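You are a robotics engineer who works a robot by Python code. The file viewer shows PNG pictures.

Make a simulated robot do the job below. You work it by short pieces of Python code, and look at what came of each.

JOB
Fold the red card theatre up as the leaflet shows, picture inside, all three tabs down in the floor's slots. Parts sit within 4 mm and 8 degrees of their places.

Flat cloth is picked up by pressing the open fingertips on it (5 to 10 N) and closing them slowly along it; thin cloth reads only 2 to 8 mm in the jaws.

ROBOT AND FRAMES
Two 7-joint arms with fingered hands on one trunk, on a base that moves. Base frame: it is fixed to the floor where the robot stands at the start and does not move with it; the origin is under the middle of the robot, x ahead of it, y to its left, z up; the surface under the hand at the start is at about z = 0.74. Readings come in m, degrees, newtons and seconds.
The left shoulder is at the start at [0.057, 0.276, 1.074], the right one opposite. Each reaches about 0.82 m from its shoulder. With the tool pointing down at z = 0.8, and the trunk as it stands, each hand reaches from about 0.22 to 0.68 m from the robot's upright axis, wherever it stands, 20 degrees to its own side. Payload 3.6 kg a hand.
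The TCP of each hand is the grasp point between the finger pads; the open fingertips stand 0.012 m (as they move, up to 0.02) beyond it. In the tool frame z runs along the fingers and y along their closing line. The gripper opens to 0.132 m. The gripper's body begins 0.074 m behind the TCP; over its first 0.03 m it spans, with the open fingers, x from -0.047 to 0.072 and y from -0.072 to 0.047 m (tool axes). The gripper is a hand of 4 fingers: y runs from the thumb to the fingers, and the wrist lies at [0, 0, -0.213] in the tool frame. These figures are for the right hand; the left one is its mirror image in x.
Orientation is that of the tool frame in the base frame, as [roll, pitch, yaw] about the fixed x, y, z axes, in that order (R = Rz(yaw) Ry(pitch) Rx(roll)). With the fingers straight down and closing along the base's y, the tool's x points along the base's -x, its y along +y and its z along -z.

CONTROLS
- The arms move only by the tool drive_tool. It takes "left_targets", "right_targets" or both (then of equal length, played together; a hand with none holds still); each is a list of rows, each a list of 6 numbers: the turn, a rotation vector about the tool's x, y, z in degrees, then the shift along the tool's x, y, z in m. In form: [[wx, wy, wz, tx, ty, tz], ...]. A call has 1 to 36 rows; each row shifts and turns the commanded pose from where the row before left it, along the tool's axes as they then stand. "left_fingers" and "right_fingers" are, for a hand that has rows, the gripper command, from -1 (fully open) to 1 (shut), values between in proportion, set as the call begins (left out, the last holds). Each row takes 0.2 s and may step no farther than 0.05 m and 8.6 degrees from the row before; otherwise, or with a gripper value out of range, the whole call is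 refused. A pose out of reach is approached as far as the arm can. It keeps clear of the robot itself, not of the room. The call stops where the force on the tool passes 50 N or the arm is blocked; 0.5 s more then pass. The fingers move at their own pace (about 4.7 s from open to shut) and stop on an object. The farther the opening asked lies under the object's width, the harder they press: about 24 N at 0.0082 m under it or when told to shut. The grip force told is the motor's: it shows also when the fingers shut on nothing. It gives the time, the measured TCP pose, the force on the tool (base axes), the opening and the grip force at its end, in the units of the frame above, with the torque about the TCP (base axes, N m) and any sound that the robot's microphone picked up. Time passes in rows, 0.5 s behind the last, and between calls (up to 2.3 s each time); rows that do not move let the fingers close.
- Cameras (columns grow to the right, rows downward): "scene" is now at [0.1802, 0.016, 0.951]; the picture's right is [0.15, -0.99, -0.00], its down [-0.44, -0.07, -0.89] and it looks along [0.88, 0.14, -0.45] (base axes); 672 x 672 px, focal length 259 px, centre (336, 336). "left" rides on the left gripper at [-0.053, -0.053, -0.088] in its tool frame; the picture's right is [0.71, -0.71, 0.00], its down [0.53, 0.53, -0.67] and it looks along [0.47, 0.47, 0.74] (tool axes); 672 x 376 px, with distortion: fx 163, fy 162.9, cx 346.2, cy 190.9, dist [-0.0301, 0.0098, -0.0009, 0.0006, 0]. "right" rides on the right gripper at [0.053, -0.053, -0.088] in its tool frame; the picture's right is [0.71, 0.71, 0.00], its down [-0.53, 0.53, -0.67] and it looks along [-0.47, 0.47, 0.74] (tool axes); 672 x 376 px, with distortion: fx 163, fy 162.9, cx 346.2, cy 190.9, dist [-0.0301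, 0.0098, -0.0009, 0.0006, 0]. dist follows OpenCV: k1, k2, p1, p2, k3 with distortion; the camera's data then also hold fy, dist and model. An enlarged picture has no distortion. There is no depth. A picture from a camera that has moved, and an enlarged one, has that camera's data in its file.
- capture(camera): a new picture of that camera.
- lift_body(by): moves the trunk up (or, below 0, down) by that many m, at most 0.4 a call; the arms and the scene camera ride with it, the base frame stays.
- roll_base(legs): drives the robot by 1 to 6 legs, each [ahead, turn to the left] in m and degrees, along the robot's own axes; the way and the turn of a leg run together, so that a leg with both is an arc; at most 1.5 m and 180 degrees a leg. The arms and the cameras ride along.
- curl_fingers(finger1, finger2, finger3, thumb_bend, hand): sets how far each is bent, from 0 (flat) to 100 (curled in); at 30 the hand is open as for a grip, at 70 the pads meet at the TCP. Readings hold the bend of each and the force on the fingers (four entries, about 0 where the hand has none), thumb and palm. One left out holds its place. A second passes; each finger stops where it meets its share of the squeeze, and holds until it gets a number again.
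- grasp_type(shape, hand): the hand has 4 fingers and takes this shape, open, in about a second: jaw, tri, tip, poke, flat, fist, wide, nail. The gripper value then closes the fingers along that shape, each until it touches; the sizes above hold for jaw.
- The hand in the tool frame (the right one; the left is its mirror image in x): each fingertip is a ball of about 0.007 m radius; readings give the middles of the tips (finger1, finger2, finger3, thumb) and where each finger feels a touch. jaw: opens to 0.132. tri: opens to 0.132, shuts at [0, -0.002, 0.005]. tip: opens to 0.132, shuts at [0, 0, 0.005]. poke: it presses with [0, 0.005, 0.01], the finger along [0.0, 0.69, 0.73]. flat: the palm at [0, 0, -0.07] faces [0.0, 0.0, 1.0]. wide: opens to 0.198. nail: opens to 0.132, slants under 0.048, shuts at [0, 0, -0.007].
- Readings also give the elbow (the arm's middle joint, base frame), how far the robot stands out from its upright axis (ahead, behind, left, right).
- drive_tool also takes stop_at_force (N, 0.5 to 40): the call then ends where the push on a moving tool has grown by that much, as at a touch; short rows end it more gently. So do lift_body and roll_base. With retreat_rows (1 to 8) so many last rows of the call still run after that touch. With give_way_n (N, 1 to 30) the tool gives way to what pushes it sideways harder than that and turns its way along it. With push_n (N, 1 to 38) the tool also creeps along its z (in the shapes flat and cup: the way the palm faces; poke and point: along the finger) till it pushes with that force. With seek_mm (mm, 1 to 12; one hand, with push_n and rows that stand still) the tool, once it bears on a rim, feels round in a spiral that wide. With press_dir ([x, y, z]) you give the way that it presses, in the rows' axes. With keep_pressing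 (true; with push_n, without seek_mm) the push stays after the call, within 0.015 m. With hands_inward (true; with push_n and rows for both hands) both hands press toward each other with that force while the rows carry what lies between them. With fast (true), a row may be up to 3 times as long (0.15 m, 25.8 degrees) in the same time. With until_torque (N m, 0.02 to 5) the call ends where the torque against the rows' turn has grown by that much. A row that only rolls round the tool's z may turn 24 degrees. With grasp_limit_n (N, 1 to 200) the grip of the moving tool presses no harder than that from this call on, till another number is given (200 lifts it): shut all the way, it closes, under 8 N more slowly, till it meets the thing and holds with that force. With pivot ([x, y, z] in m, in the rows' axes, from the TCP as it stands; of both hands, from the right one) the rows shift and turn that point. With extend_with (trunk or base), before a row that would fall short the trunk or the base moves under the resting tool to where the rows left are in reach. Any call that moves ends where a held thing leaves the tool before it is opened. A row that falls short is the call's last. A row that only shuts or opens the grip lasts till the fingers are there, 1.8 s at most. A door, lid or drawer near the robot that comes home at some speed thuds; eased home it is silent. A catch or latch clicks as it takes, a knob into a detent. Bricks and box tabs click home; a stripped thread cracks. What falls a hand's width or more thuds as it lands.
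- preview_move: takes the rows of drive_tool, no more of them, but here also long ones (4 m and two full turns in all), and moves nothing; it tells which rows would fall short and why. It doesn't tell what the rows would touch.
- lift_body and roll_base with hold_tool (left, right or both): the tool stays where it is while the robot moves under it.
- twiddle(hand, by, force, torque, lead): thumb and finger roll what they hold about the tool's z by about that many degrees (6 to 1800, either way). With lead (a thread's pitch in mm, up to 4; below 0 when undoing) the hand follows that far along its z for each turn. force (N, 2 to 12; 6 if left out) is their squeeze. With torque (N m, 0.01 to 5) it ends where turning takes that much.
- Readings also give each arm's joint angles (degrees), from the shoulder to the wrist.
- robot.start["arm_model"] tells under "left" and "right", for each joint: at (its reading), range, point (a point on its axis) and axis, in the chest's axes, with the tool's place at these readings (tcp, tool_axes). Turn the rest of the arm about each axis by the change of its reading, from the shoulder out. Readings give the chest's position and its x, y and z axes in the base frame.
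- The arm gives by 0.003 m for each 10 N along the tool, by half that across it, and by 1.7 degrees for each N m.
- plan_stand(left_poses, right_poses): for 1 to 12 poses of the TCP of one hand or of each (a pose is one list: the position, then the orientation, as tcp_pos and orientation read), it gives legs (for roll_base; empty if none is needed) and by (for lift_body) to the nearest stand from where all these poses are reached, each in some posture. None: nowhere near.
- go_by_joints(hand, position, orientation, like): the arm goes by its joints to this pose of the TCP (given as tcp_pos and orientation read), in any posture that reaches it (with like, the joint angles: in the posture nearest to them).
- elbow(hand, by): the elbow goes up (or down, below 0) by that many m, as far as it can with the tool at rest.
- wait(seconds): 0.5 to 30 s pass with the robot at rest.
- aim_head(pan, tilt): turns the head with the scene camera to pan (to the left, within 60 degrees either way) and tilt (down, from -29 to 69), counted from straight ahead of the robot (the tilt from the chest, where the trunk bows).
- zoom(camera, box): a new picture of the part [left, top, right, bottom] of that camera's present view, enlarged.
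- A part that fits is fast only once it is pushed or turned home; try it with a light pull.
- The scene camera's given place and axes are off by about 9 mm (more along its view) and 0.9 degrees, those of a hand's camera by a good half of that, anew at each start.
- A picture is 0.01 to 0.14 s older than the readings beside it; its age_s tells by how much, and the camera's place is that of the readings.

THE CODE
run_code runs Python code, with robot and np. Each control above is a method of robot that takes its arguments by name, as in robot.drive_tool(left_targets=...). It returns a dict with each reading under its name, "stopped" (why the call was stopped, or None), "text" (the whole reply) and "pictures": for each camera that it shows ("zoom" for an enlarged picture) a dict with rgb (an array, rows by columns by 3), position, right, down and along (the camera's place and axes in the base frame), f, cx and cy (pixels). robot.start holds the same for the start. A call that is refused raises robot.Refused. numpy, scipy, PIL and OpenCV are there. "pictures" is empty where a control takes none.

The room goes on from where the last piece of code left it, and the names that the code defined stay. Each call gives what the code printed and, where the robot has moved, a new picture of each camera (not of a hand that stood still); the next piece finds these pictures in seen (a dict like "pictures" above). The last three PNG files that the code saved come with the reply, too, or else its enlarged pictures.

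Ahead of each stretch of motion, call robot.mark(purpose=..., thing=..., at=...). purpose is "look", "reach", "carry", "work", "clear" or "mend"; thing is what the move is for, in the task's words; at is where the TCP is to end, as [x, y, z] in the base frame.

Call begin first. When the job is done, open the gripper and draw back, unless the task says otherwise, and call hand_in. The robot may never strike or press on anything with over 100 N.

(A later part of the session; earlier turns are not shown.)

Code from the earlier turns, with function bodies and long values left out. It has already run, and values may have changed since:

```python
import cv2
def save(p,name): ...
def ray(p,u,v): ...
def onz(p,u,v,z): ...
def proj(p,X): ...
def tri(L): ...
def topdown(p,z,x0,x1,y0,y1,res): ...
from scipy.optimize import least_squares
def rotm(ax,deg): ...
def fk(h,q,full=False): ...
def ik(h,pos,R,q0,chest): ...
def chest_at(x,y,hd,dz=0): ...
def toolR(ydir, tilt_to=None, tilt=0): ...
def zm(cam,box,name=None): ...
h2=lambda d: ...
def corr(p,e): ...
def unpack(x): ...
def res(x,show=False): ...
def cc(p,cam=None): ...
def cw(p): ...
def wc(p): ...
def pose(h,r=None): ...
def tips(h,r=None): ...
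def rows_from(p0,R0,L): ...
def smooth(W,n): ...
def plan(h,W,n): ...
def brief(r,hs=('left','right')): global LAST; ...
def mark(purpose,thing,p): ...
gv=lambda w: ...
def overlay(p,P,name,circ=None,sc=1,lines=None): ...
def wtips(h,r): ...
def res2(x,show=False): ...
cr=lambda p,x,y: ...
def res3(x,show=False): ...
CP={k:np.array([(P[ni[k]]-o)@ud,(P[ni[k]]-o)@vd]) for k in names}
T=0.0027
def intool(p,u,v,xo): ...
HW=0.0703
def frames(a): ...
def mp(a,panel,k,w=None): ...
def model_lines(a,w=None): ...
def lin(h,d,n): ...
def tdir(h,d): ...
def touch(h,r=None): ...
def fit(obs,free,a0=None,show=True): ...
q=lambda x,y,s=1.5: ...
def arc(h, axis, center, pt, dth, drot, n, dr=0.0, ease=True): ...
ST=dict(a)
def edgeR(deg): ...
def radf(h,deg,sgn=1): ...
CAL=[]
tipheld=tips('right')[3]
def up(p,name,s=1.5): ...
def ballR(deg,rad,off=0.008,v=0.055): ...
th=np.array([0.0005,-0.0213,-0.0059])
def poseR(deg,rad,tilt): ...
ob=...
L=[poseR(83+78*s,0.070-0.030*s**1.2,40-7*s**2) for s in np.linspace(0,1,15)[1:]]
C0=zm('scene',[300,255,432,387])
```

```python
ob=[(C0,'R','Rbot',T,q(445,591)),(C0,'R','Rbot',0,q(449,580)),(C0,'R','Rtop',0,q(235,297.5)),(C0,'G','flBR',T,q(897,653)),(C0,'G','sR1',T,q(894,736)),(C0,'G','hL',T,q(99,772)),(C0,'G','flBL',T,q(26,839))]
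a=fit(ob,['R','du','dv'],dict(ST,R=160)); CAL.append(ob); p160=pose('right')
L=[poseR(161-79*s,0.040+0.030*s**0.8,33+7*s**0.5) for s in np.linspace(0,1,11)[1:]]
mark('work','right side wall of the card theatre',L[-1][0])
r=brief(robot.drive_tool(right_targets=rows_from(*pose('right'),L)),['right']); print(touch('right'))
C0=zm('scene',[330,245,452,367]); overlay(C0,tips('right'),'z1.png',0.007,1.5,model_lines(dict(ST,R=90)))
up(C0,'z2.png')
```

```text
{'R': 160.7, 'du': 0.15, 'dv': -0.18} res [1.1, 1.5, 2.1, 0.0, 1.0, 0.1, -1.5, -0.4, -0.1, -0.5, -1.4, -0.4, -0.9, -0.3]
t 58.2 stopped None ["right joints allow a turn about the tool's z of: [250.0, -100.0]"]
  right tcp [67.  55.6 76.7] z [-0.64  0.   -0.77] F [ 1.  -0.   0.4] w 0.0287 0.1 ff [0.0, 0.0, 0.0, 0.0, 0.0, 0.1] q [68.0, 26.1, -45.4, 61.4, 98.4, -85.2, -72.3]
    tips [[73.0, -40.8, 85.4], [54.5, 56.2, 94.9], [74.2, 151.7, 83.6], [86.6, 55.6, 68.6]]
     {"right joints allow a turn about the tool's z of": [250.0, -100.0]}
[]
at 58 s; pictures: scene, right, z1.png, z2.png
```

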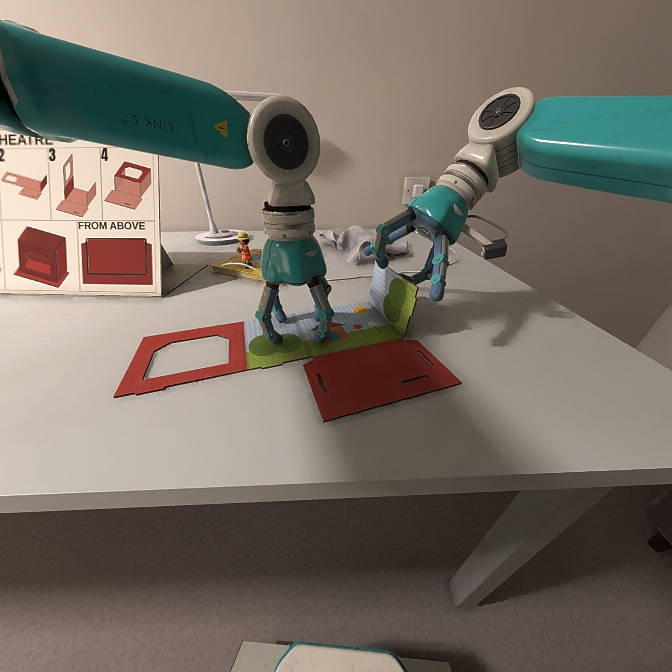

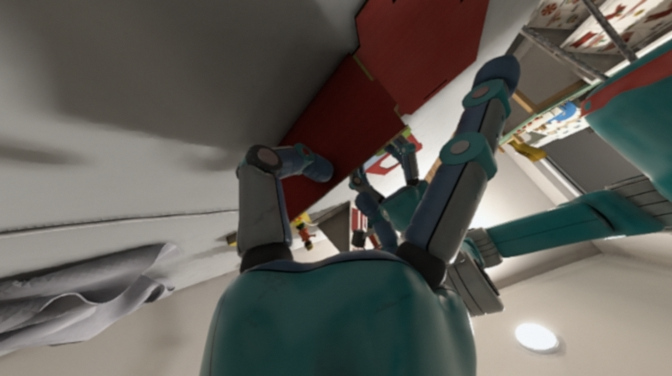

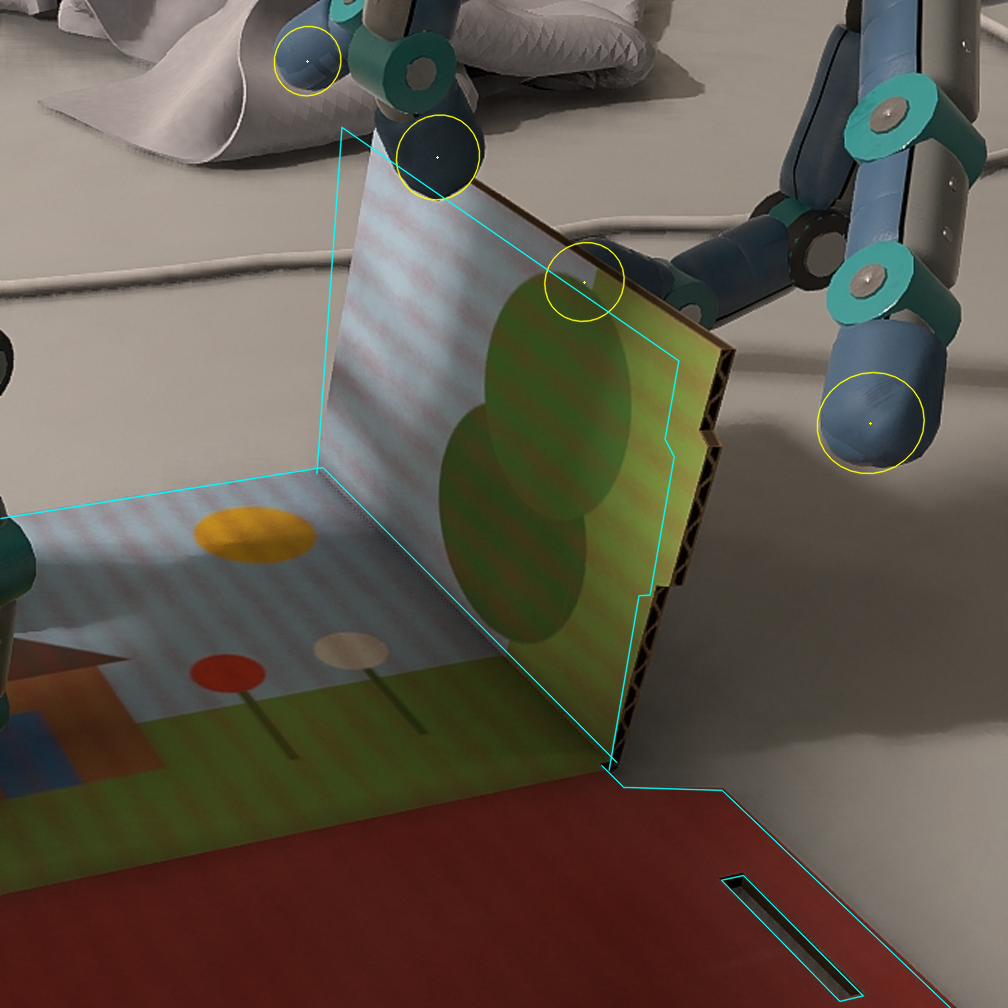

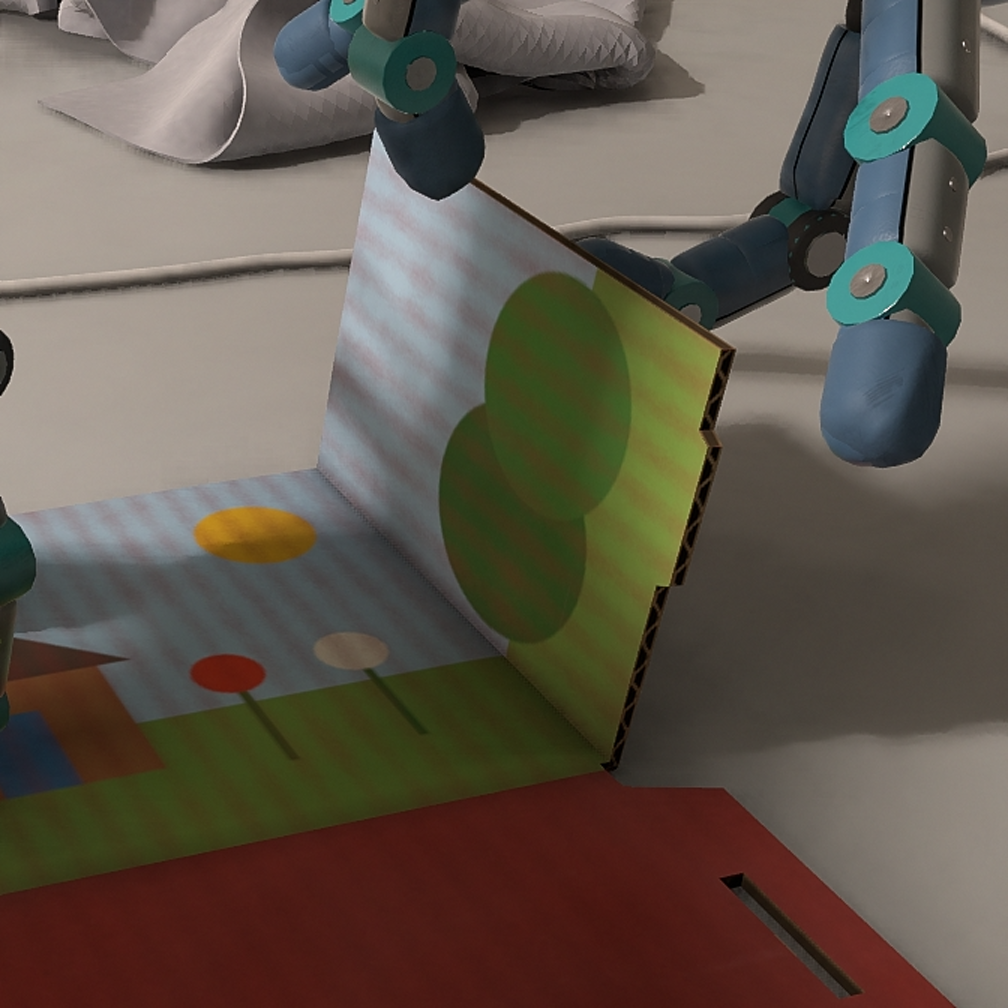

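```python
ob=[(C0,'R','Rbot',T,q(721.5,351)),(C0,'R','Rbot',0,q(736,349.5)),(C0,'G','flBR',T,q(723,788.5)),(C0,'G','sR1',T,q(720.5,877.5)),(C0,'R','tR1',T,q(656.5,587))]
a=fit(ob,['R','du','dv'],dict(ST,R=80)); CAL.append(ob)
def crop(p,pts,name,hw=14,sc=12,gain=1.0):
    ims=[]
    for (x,y) in pts:
        x=int(round(x));y=int(round(y)); im=np.pad(p['rgb'],((hw,hw),(hw,hw),(0,0)))[max(y,0):max(y,0)+2*hw,max(x,0):max(x,0)+2*hw]
        if im.shape[:2]!=(2*hw,2*hw): im=np.zeros((2*hw,2*hw,3),np.uint8)
        im=cv2.resize((255*(im/255.)**(1/gain)).astype(np.uint8),None,fx=sc,fy=sc,interpolation=cv2.INTER_CUBIC).copy()
        cv2.putText(im,'%d,%d'%(x,y),(2,12),0,0.45,(255,255,0)); cv2.drawMarker(im,(hw*sc,hw*sc),(0,255,255),cv2.MARKER_CROSS,9); ims.append(im)
    while len(ims)%4: ims.append(np.zeros_like(ims[0]))
    save(np.vstack([np.hstack(ims[i:i+4]) for i in range(0,len(ims),4)]),name)
def f(x):
    hu,hw,du,dv=x[:4]/1000; out=[]
    for ob,ang in zip(CAL,x[4:]):
        for p,pn,k,w,uv in ob:
            X=np.array([*CP[k],w])
            if pn=='R': c=np.array([hu,0,hw]); X=c+rotm([0,-1,0],ang)@(X-c)
            out.append(proj(cc(p),cw(X+[du,dv,0]))[0]-uv)
    return np.concatenate(out)
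s_=least_squares(f,[70.3,1.35,0,0,99,80,138,82,160,84]); print(s_.x,s_.fun.std()); print(s_.fun.round(1))
C1=zm('scene',[296,260,468,432]); up(C1,'z1.png',2)
```

```text
{'R': 84.19, 'du': 0.84, 'dv': 0.35} res [-0.0, 0.9, -0.1, 1.5, -0.8, -1.5, 0.3, -1.2, 0.5, 1.1]
[ 69.89     1.6704   0.4223  -0.3062  99.7685  80.2591 137.9092  82.363  160.9929  84.2861] 0.539687274635385
[-0.1  1.5  0.3  0.1 -0.2 -0.4 -0.   0.1  0.8  0.2 -0.  -0.3 -0.4  0.7 -0.6 -0.1  0.2  0.4  0.8  0.9 -1.2 -0.2 -0.1 -1.  -0.3  0.1  1.2  0.  -0.3
 -0.5  0.2 -1.1  0.  -0.8 -0.2  0.2 -0.6 -0.2  0.2  0.3  0.4  0.4 -0.5  0.9  0.4 -0.6 -0.5 -0.6 -0.4 -0.3  1.1 -0.4 -0.3 -0.3  0.2 -0.2 -0.1 -0.5
 -0.1  0.1 -0.8  0.2  0.4  0.7  0.5  0.2]
at 58 s; pictures: z1.png
```

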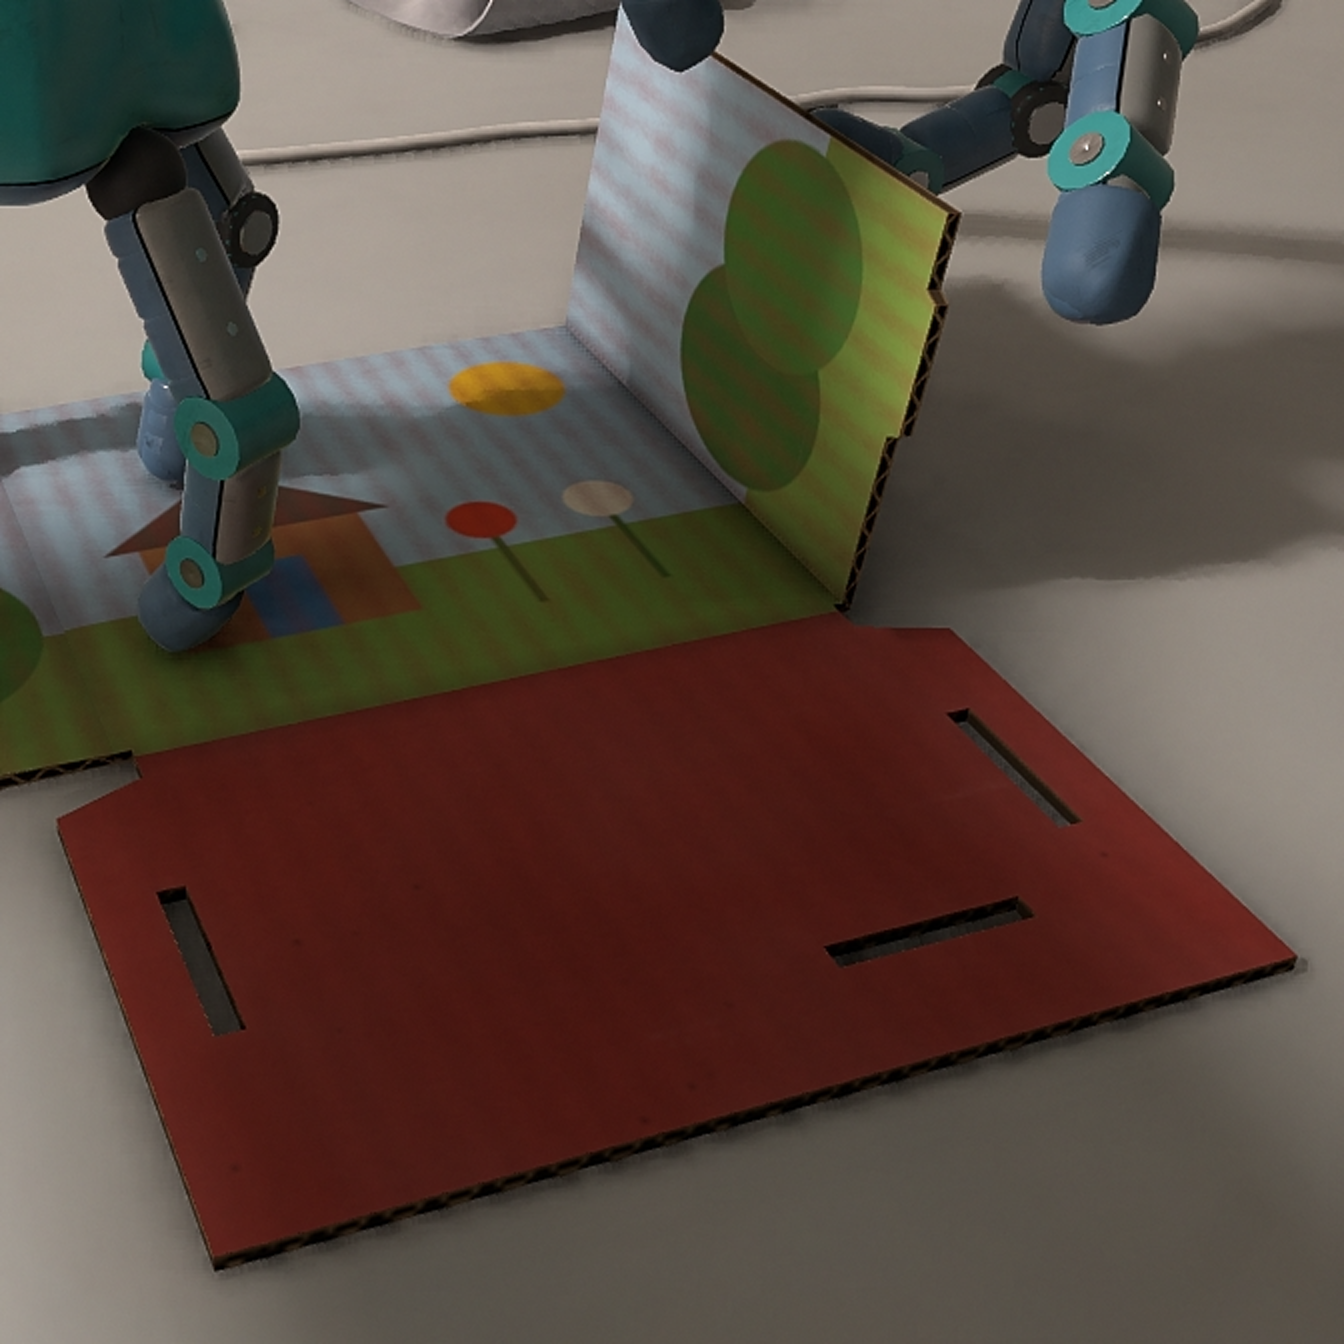

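```python
L=[poseR(82+79*s,0.070-0.030*s**1.2,40-7*s**2) for s in np.linspace(0,1,13)[1:]]
L.append((np.array([0.0104,0.055,0.0280]),L[-1][1])); print(L[-2][0])
mark('work','right side wall of the card theatre',L[-1][0])
r=brief(robot.drive_tool(right_targets=rows_from(*pose('right'),L)),['right']); print(touch('right'))
C0=zm('scene',[300,255,432,387]); overlay(C0,tips('right'),'z1.png',0.007,1.5,model_lines(dict(ST,R=167)))
up(C0,'z2.png')
```

```text
[0.0138 0.0555 0.0281]
t 61.3 stopped None ["right joints allow a turn about the tool's z of: [240.0, -100.0]"]
  right tcp [12.6 54.9 28.6] z [-0.54 -0.   -0.84] F [0.6 0.8 1.5] w 0.0286 0.2 ff [0.0, 0.0, 0.0, 0.0, 1.5, 0.1] q [68.3, 20.1, -52.8, 63.0, 91.0, -79.1, -66.4]
    tips [[18.7, -41.4, 37.4], [-2.1, 55.2, 45.1], [17.7, 151.1, 37.0], [33.1, 55.3, 23.0]]
     {'right_touch': [None, None, None, [0.0004, -0.0233, 0.0]], "right joints allow a turn about the tool's z of": [240.0, -100.0]}
[None, None, None, [32.2, 54.7, 16.0]]
at 61 s; pictures: scene, right, z1.png, z2.png
```

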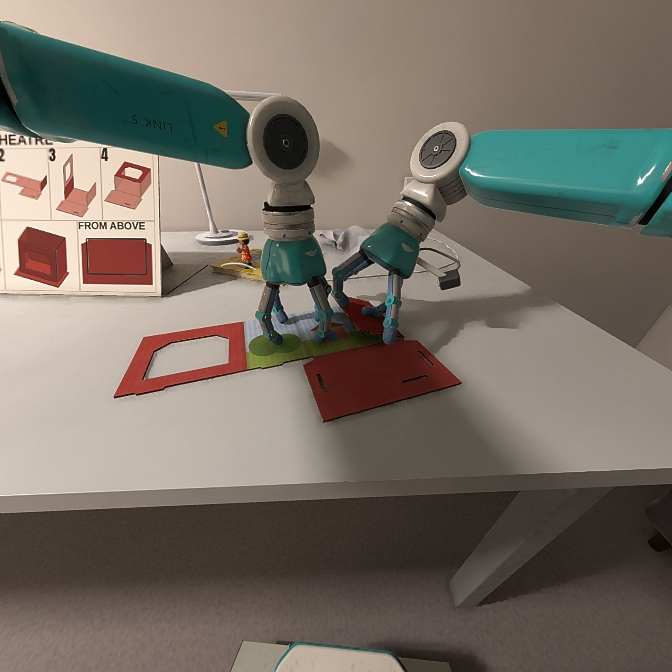

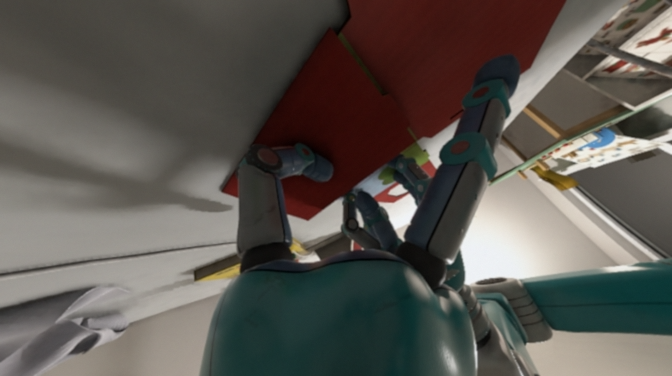

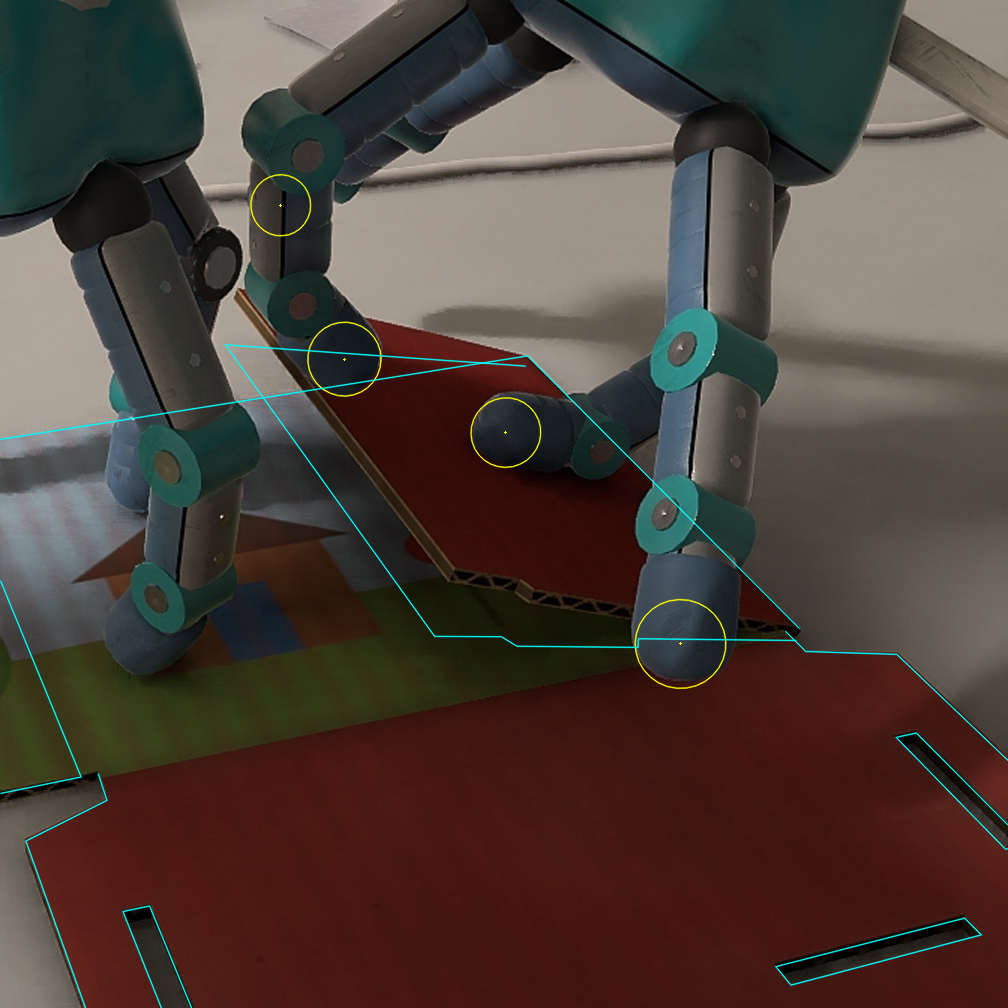

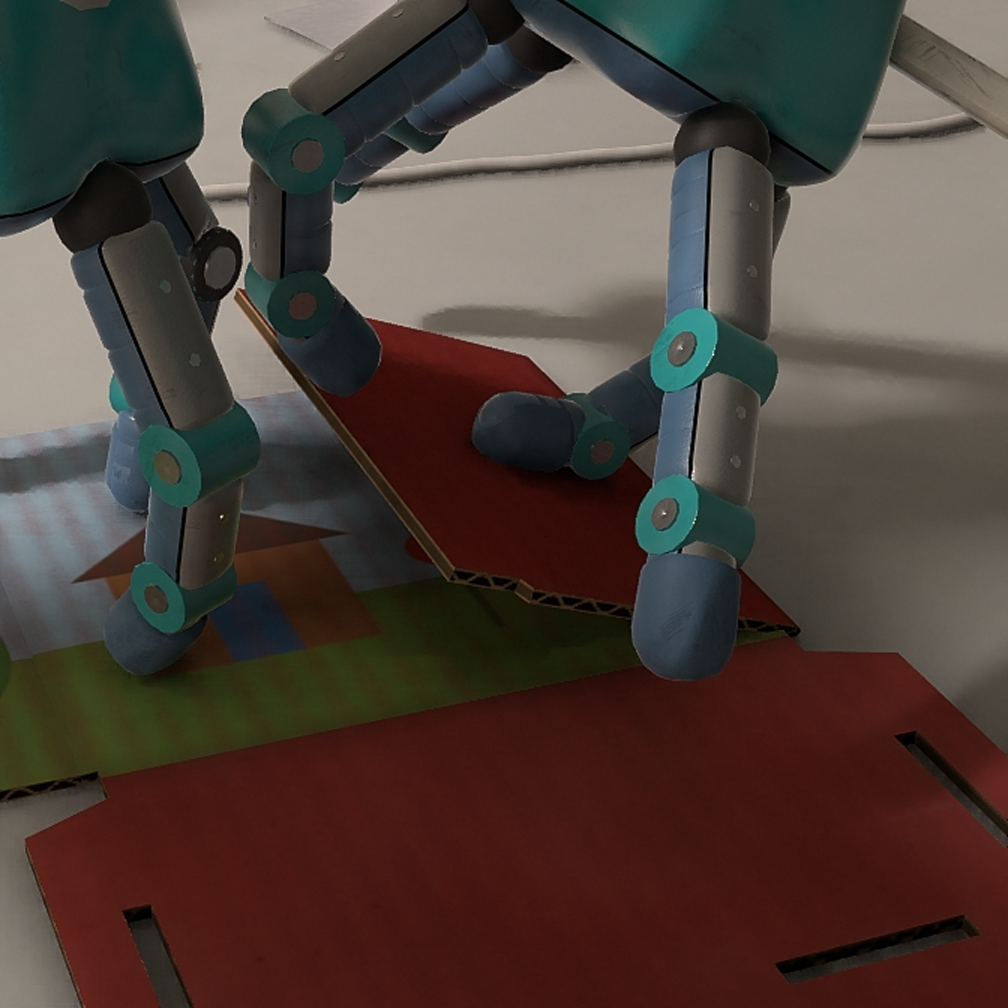

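```python
r=brief(robot.drive_tool(right_targets=lin('right',[-0.0009,0,-0.0024],2)),['right']); print(touch('right'))
C0=zm('scene',[300,255,432,387]); overlay(C0,tips('right'),'z1.png',0.007,1.5,model_lines(dict(ST,R=167)))
up(C0,'z2.png')
```

```text
t 62.2 stopped None ["right joints allow a turn about the tool's z of: [240.0, -100.0]"]
  right tcp [11.7 55.5 27.5] z [-0.54 -0.   -0.84] F [1.7 0.4 2.2] w 0.0284 0.0 ff [0.1, 0.0, 0.1, 0.0, 2.8, 0.0] q [68.3, 19.9, -52.9, 62.9, 90.8, -79.0, -66.3]
    tips [[18.0, -40.9, 36.4], [-2.9, 55.8, 44.0], [16.6, 151.6, 35.7], [33.1, 55.8, 20.7]]
     {'right_touch': [None, None, None, [-0.0001, -0.041, -0.0047]], "right joints allow a turn about the tool's z of": [240.0, -100.0]}
[None, None, None, [48.7, 55.8, 9.3]]
at 62 s; pictures: scene, z1.png, z2.png
```

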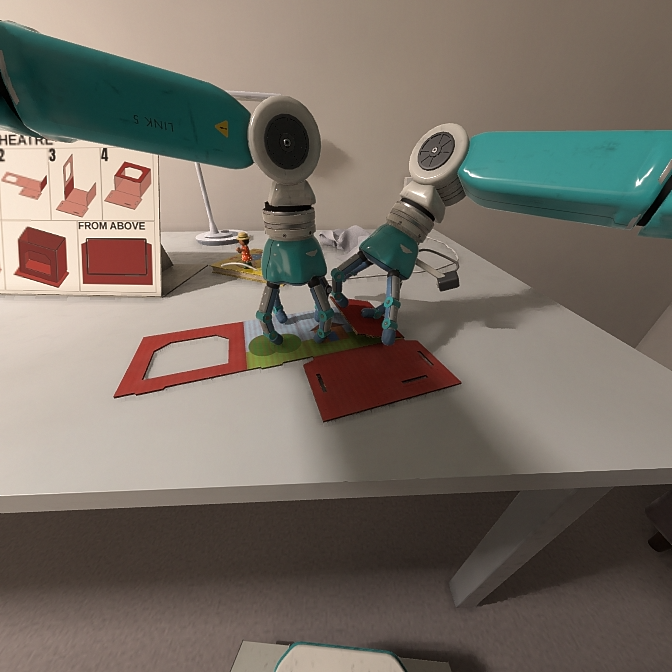

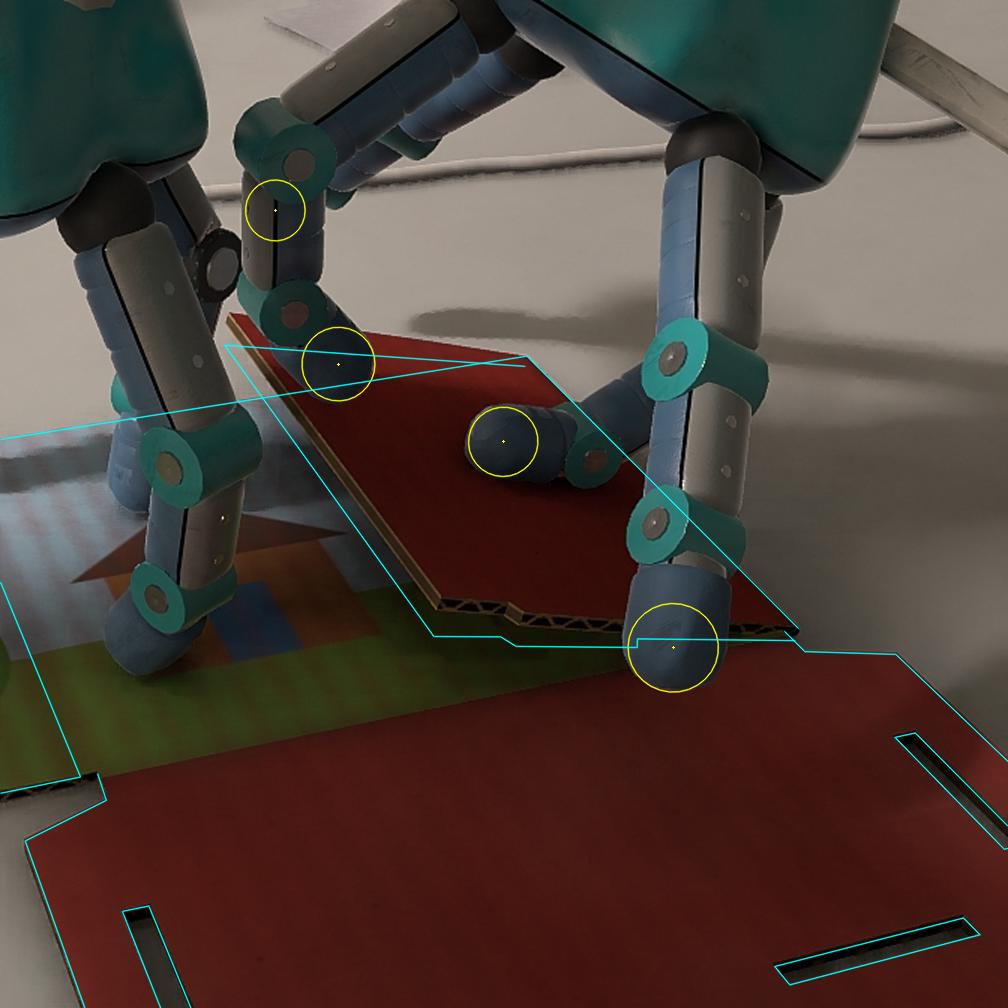

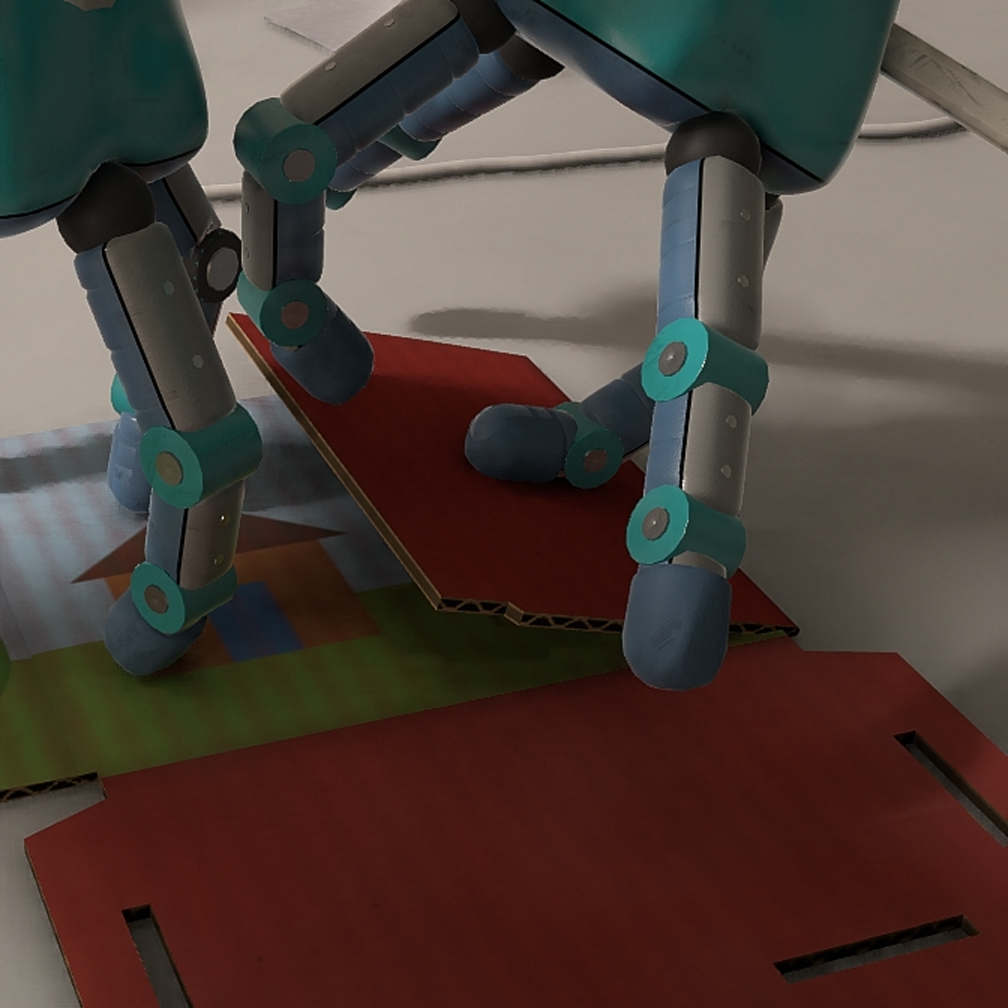

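```python
ob=[(C0,'R','Rbot',T,q(437,610)),(C0,'R','Rbot',0,q(440,599)),(C0,'R','Rtop',0,q(230,313)),(C0,'G','flBR',T,q(896,653)),(C0,'G','sR1',T,q(893,736)),(C0,'G','hL',T,q(98,772)),(C0,'G','flBL',T,q(25,839))]
a=fit(ob,['R','du','dv'],dict(ST,R=160))
k=(167-a['R'])/(a['R']-159.3); print(k)
r=brief(robot.drive_tool(right_targets=lin('right',np.array([-0.0009,0,-0.0024])*min(k,1),2)),['right']); print(touch('right'))
C0=zm('scene',[300,255,432,387]); overlay(C0,tips('right'),'z1.png',0.007,1.5,model_lines(dict(ST,R=167)))
up(C0,'z2.png')
```

```text
{'R': 163.54, 'du': 0.19, 'dv': -0.1} res [1.2, 1.3, 2.4, -0.1, 0.4, 0.3, -1.6, -0.4, -0.1, -0.5, -1.4, -0.3, -0.9, -0.2]
0.8170936921247495
t 63.1 stopped None ["right joints allow a turn about the tool's z of: [240.0, -100.0]"]
  right tcp [10.6 55.5 25.5] z [-0.54 -0.   -0.84] F [1.4 0.5 3. ] w 0.028 0.0 ff [0.0, 0.0, 0.1, 0.0, 2.6, 0.0] q [68.1, 19.7, -53.0, 62.7, 90.7, -78.8, -66.5]
    tips [[16.9, -40.9, 34.4], [-4.1, 55.8, 42.0], [15.5, 151.6, 33.7], [32.0, 55.1, 20.9]]
     {'right_touch': [None, None, None, [-0.0003, -0.0399, -0.005]], "right joints allow a turn about the tool's z of": [240.0, -100.0]}
[None, None, None, [46.8, 56.0, 8.1]]
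at 63 s; pictures: scene, z1.png, z2.png
```

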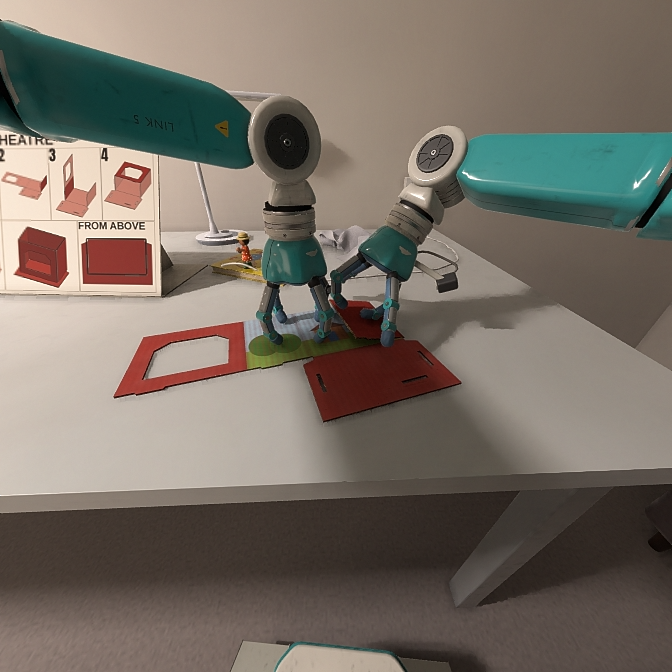

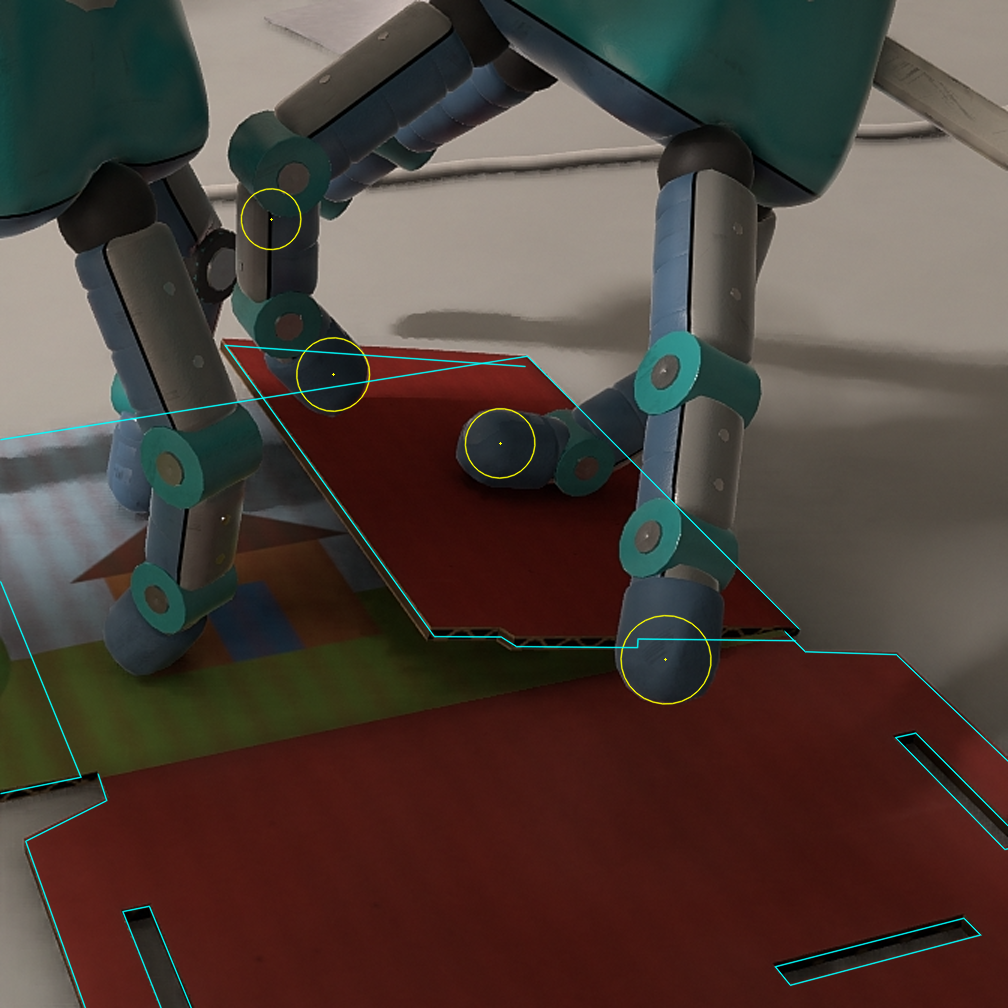

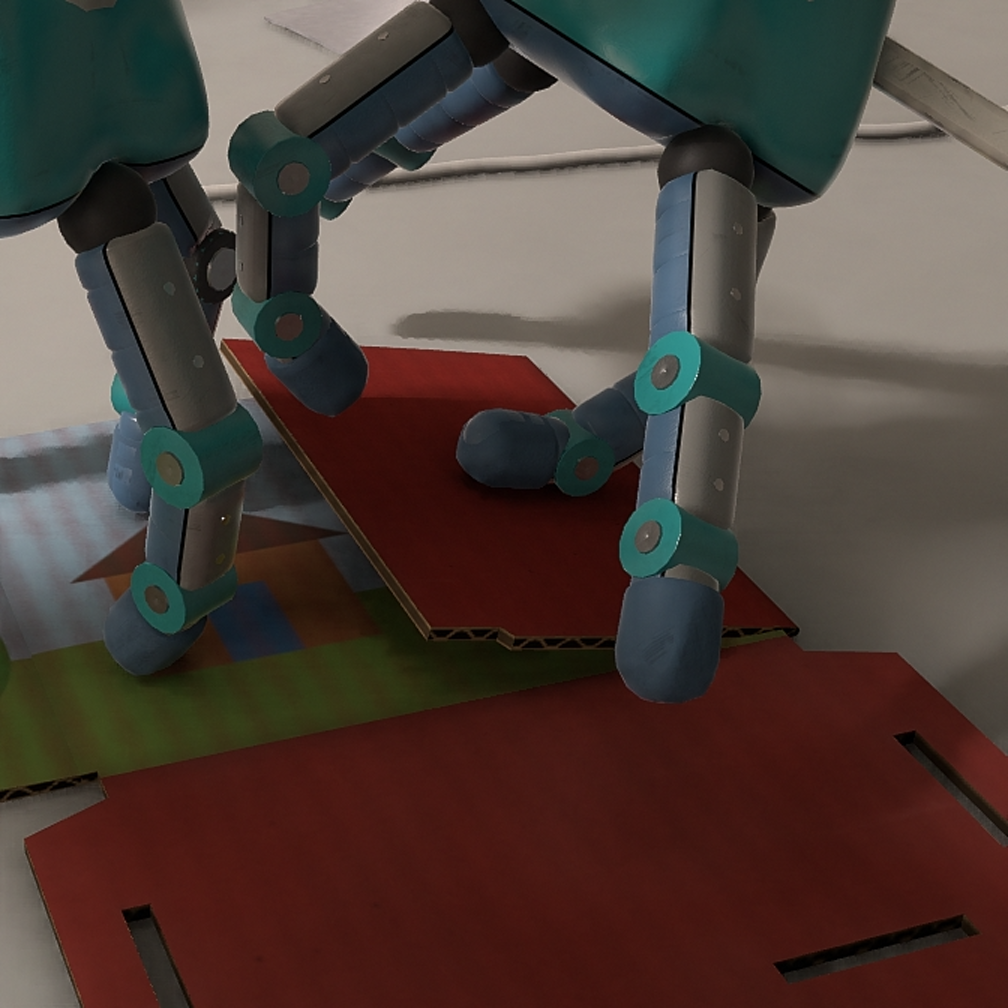

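```python
ob=[(C0,'R','Rbot',T,q(428,640)),(C0,'R','Rbot',0,q(430,629)),(C0,'R','Rtop',0,q(222,339)),(C0,'G','flBR',T,q(896,653)),(C0,'G','sR1',T,q(893,736)),(C0,'G','hL',T,q(98,772)),(C0,'G','flBL',T,q(25,839))]
a=fit(ob,['R','du','dv'],dict(ST,R=160)); p167=pose('right')
L=[poseR(165-82*s,0.040+0.032*s**0.8,33+7*s**0.5) for s in np.linspace(0,1,11)[1:]]
mark('work','right side wall of the card theatre',L[-1][0])
r=brief(robot.drive_tool(right_targets=rows_from(*pose('right'),L)),['right']); print(touch('right'))
C0=zm('scene',[330,245,452,367]); overlay(C0,tips('right'),'z1.png',0.007,1.5,model_lines(dict(ST,R=90)))
up(C0,'z2.png')
```

```text
{'R': 168.14, 'du': 0.09, 'dv': -0.03} res [1.2, 1.3, 2.2, -0.0, 1.4, -0.0, -1.7, -0.3, -0.3, -0.4, -1.5, -0.2, -1.0, -0.1]
t 65.6 stopped None ["right joints allow a turn about the tool's z of: [250.0, -100.0]"]
  right tcp [67.1 53.1 79.2] z [-0.65  0.   -0.76] F [-0.6 -0.5 -0.5] w 0.0281 0.2 ff [0.1, 0.1, 0.1, 0.1, 0.0, 0.0] q [67.6, 26.6, -45.0, 63.2, 98.4, -85.0, -71.5]
    tips [[73.3, -43.3, 87.3], [54.7, 53.6, 97.5], [74.2, 149.2, 86.6], [86.5, 53.0, 69.6]]
     {"right joints allow a turn about the tool's z of": [250.0, -100.0]}
[]
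at 66 s; pictures: scene, right, left, z1.png, z2.png
```

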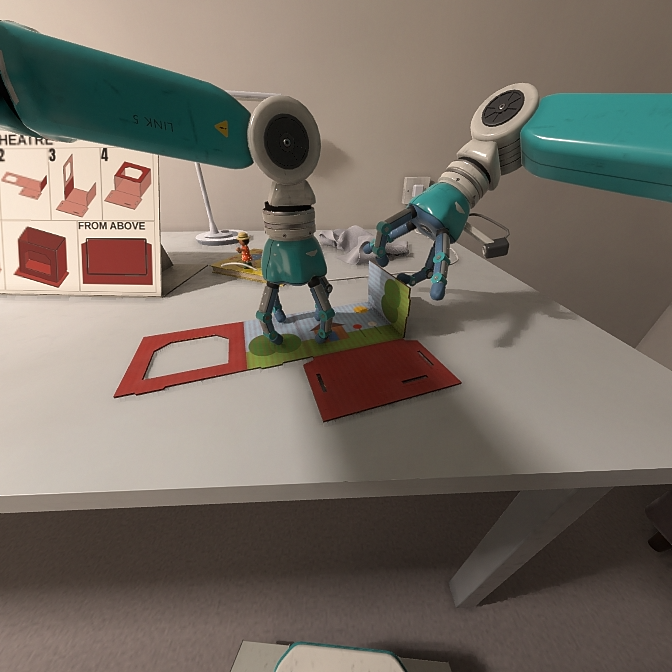

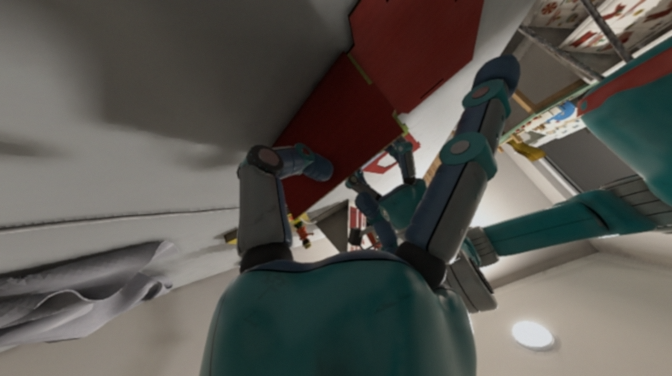

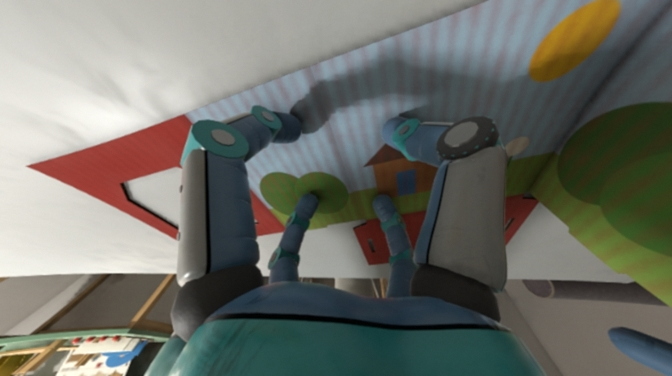

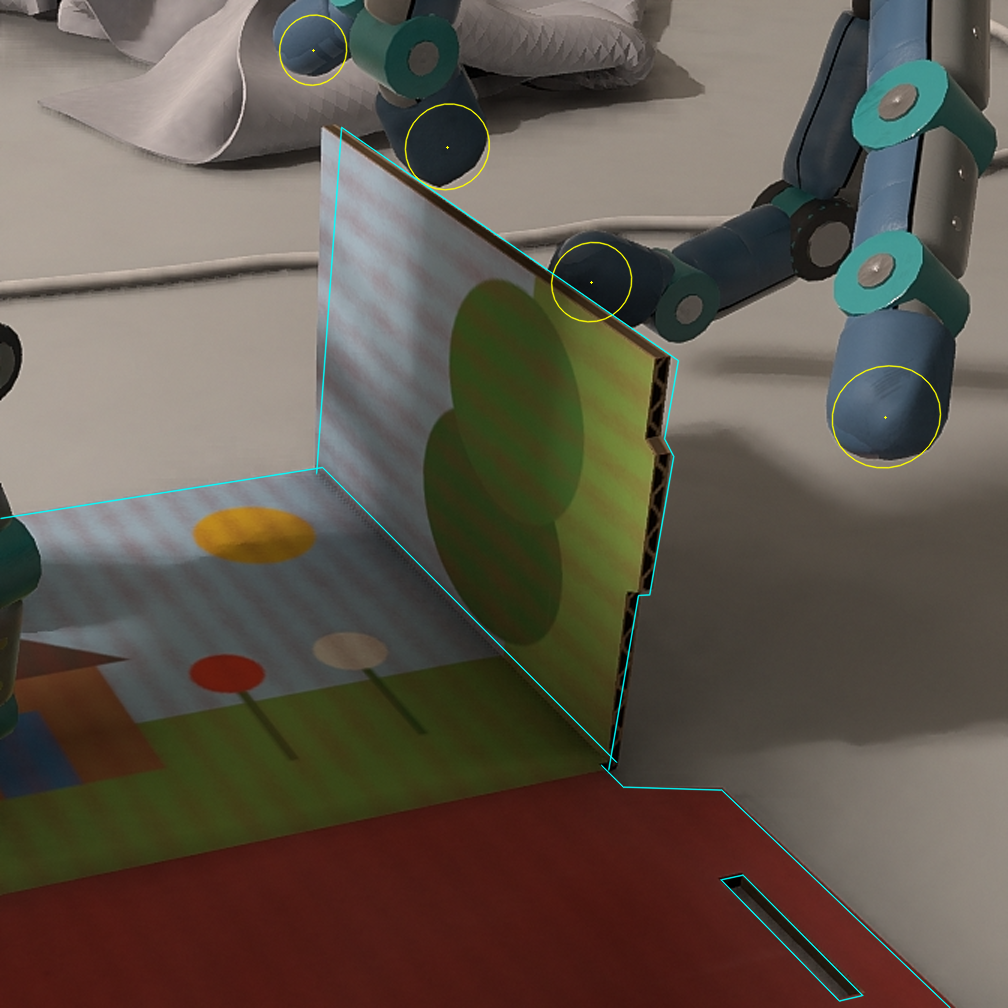

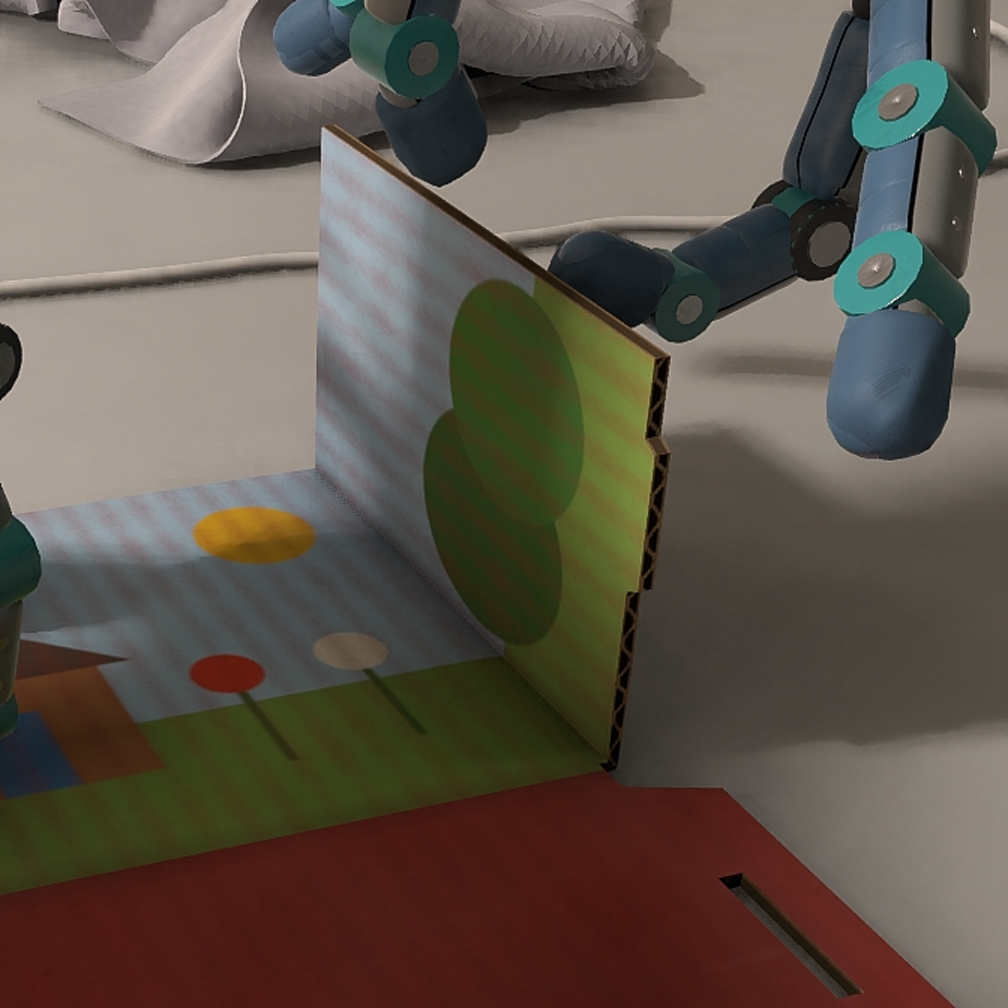

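```python
ob=[(C0,'R','Rbot',T,q(654.5,359)),(C0,'R','Rbot',0,q(669.5,356.5)),(C0,'R','Rtop',T,q(321,126)),(C0,'G','flBR',T,q(722.5,788.5)),(C0,'G','sR1',T,q(719.5,877.5)),(C0,'R','tR1',T,q(627,592.5))]
a=fit(ob,['R','du','dv'],dict(ST,R=80)); CAL.append(ob)
f2=np.array([-0.0004,0.0212,-0.0059])
def poseR2(deg,rad,tilt): R=toolR(180,0,tilt); return ballR(deg,rad,-0.0078)-R@f2,R
L=smooth([pose('right'),poseR2(97,0.069,25)],4)+[poseR2(d,0.069,25) for d in (90,80,70,61,55)]+[poseR2(d,0.069,25) for d in (60,68,76,82,86,89,92,95)]
mark('work','right side wall of the card theatre',L[-1][0])
r=brief(robot.drive_tool(right_targets=rows_from(*pose('right'),L)),['right']); print(touch('right'))
C0=zm('scene',[330,245,452,367]); overlay(C0,tips('right'),'z1.png',0.007,1.5,model_lines(dict(ST,R=90)))
up(C0,'z2.png')
```

```text
{'R': 93.02, 'du': 0.72, 'dv': 0.43} res [-0.1, 1.7, -0.0, 1.3, 1.1, 1.1, -1.3, -1.8, 0.1, -1.5, 0.4, 0.9]
t 69.5 stopped None ["right joints allow a turn about the tool's z of: [240.0, -100.0]"]
  right tcp [72.6 58.  55.4] z [-0.42 -0.   -0.91] F [ 0.3  0.1 -0.8] w 0.0285 0.1 ff [0.0, 0.0, 0.0, 0.0, 0.0, 0.1] q [71.9, 25.5, -53.0, 64.4, 89.2, -85.2, -66.2]
    tips [[77.5, -38.4, 65.2], [56.6, 57.5, 70.8], [76.5, 154.1, 64.1], [93.9, 58.1, 51.2]]
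     {"right joints allow a turn about the tool's z of": [240.0, -100.0]}
[]
at 69 s; pictures: scene, right, z1.png, z2.png
```

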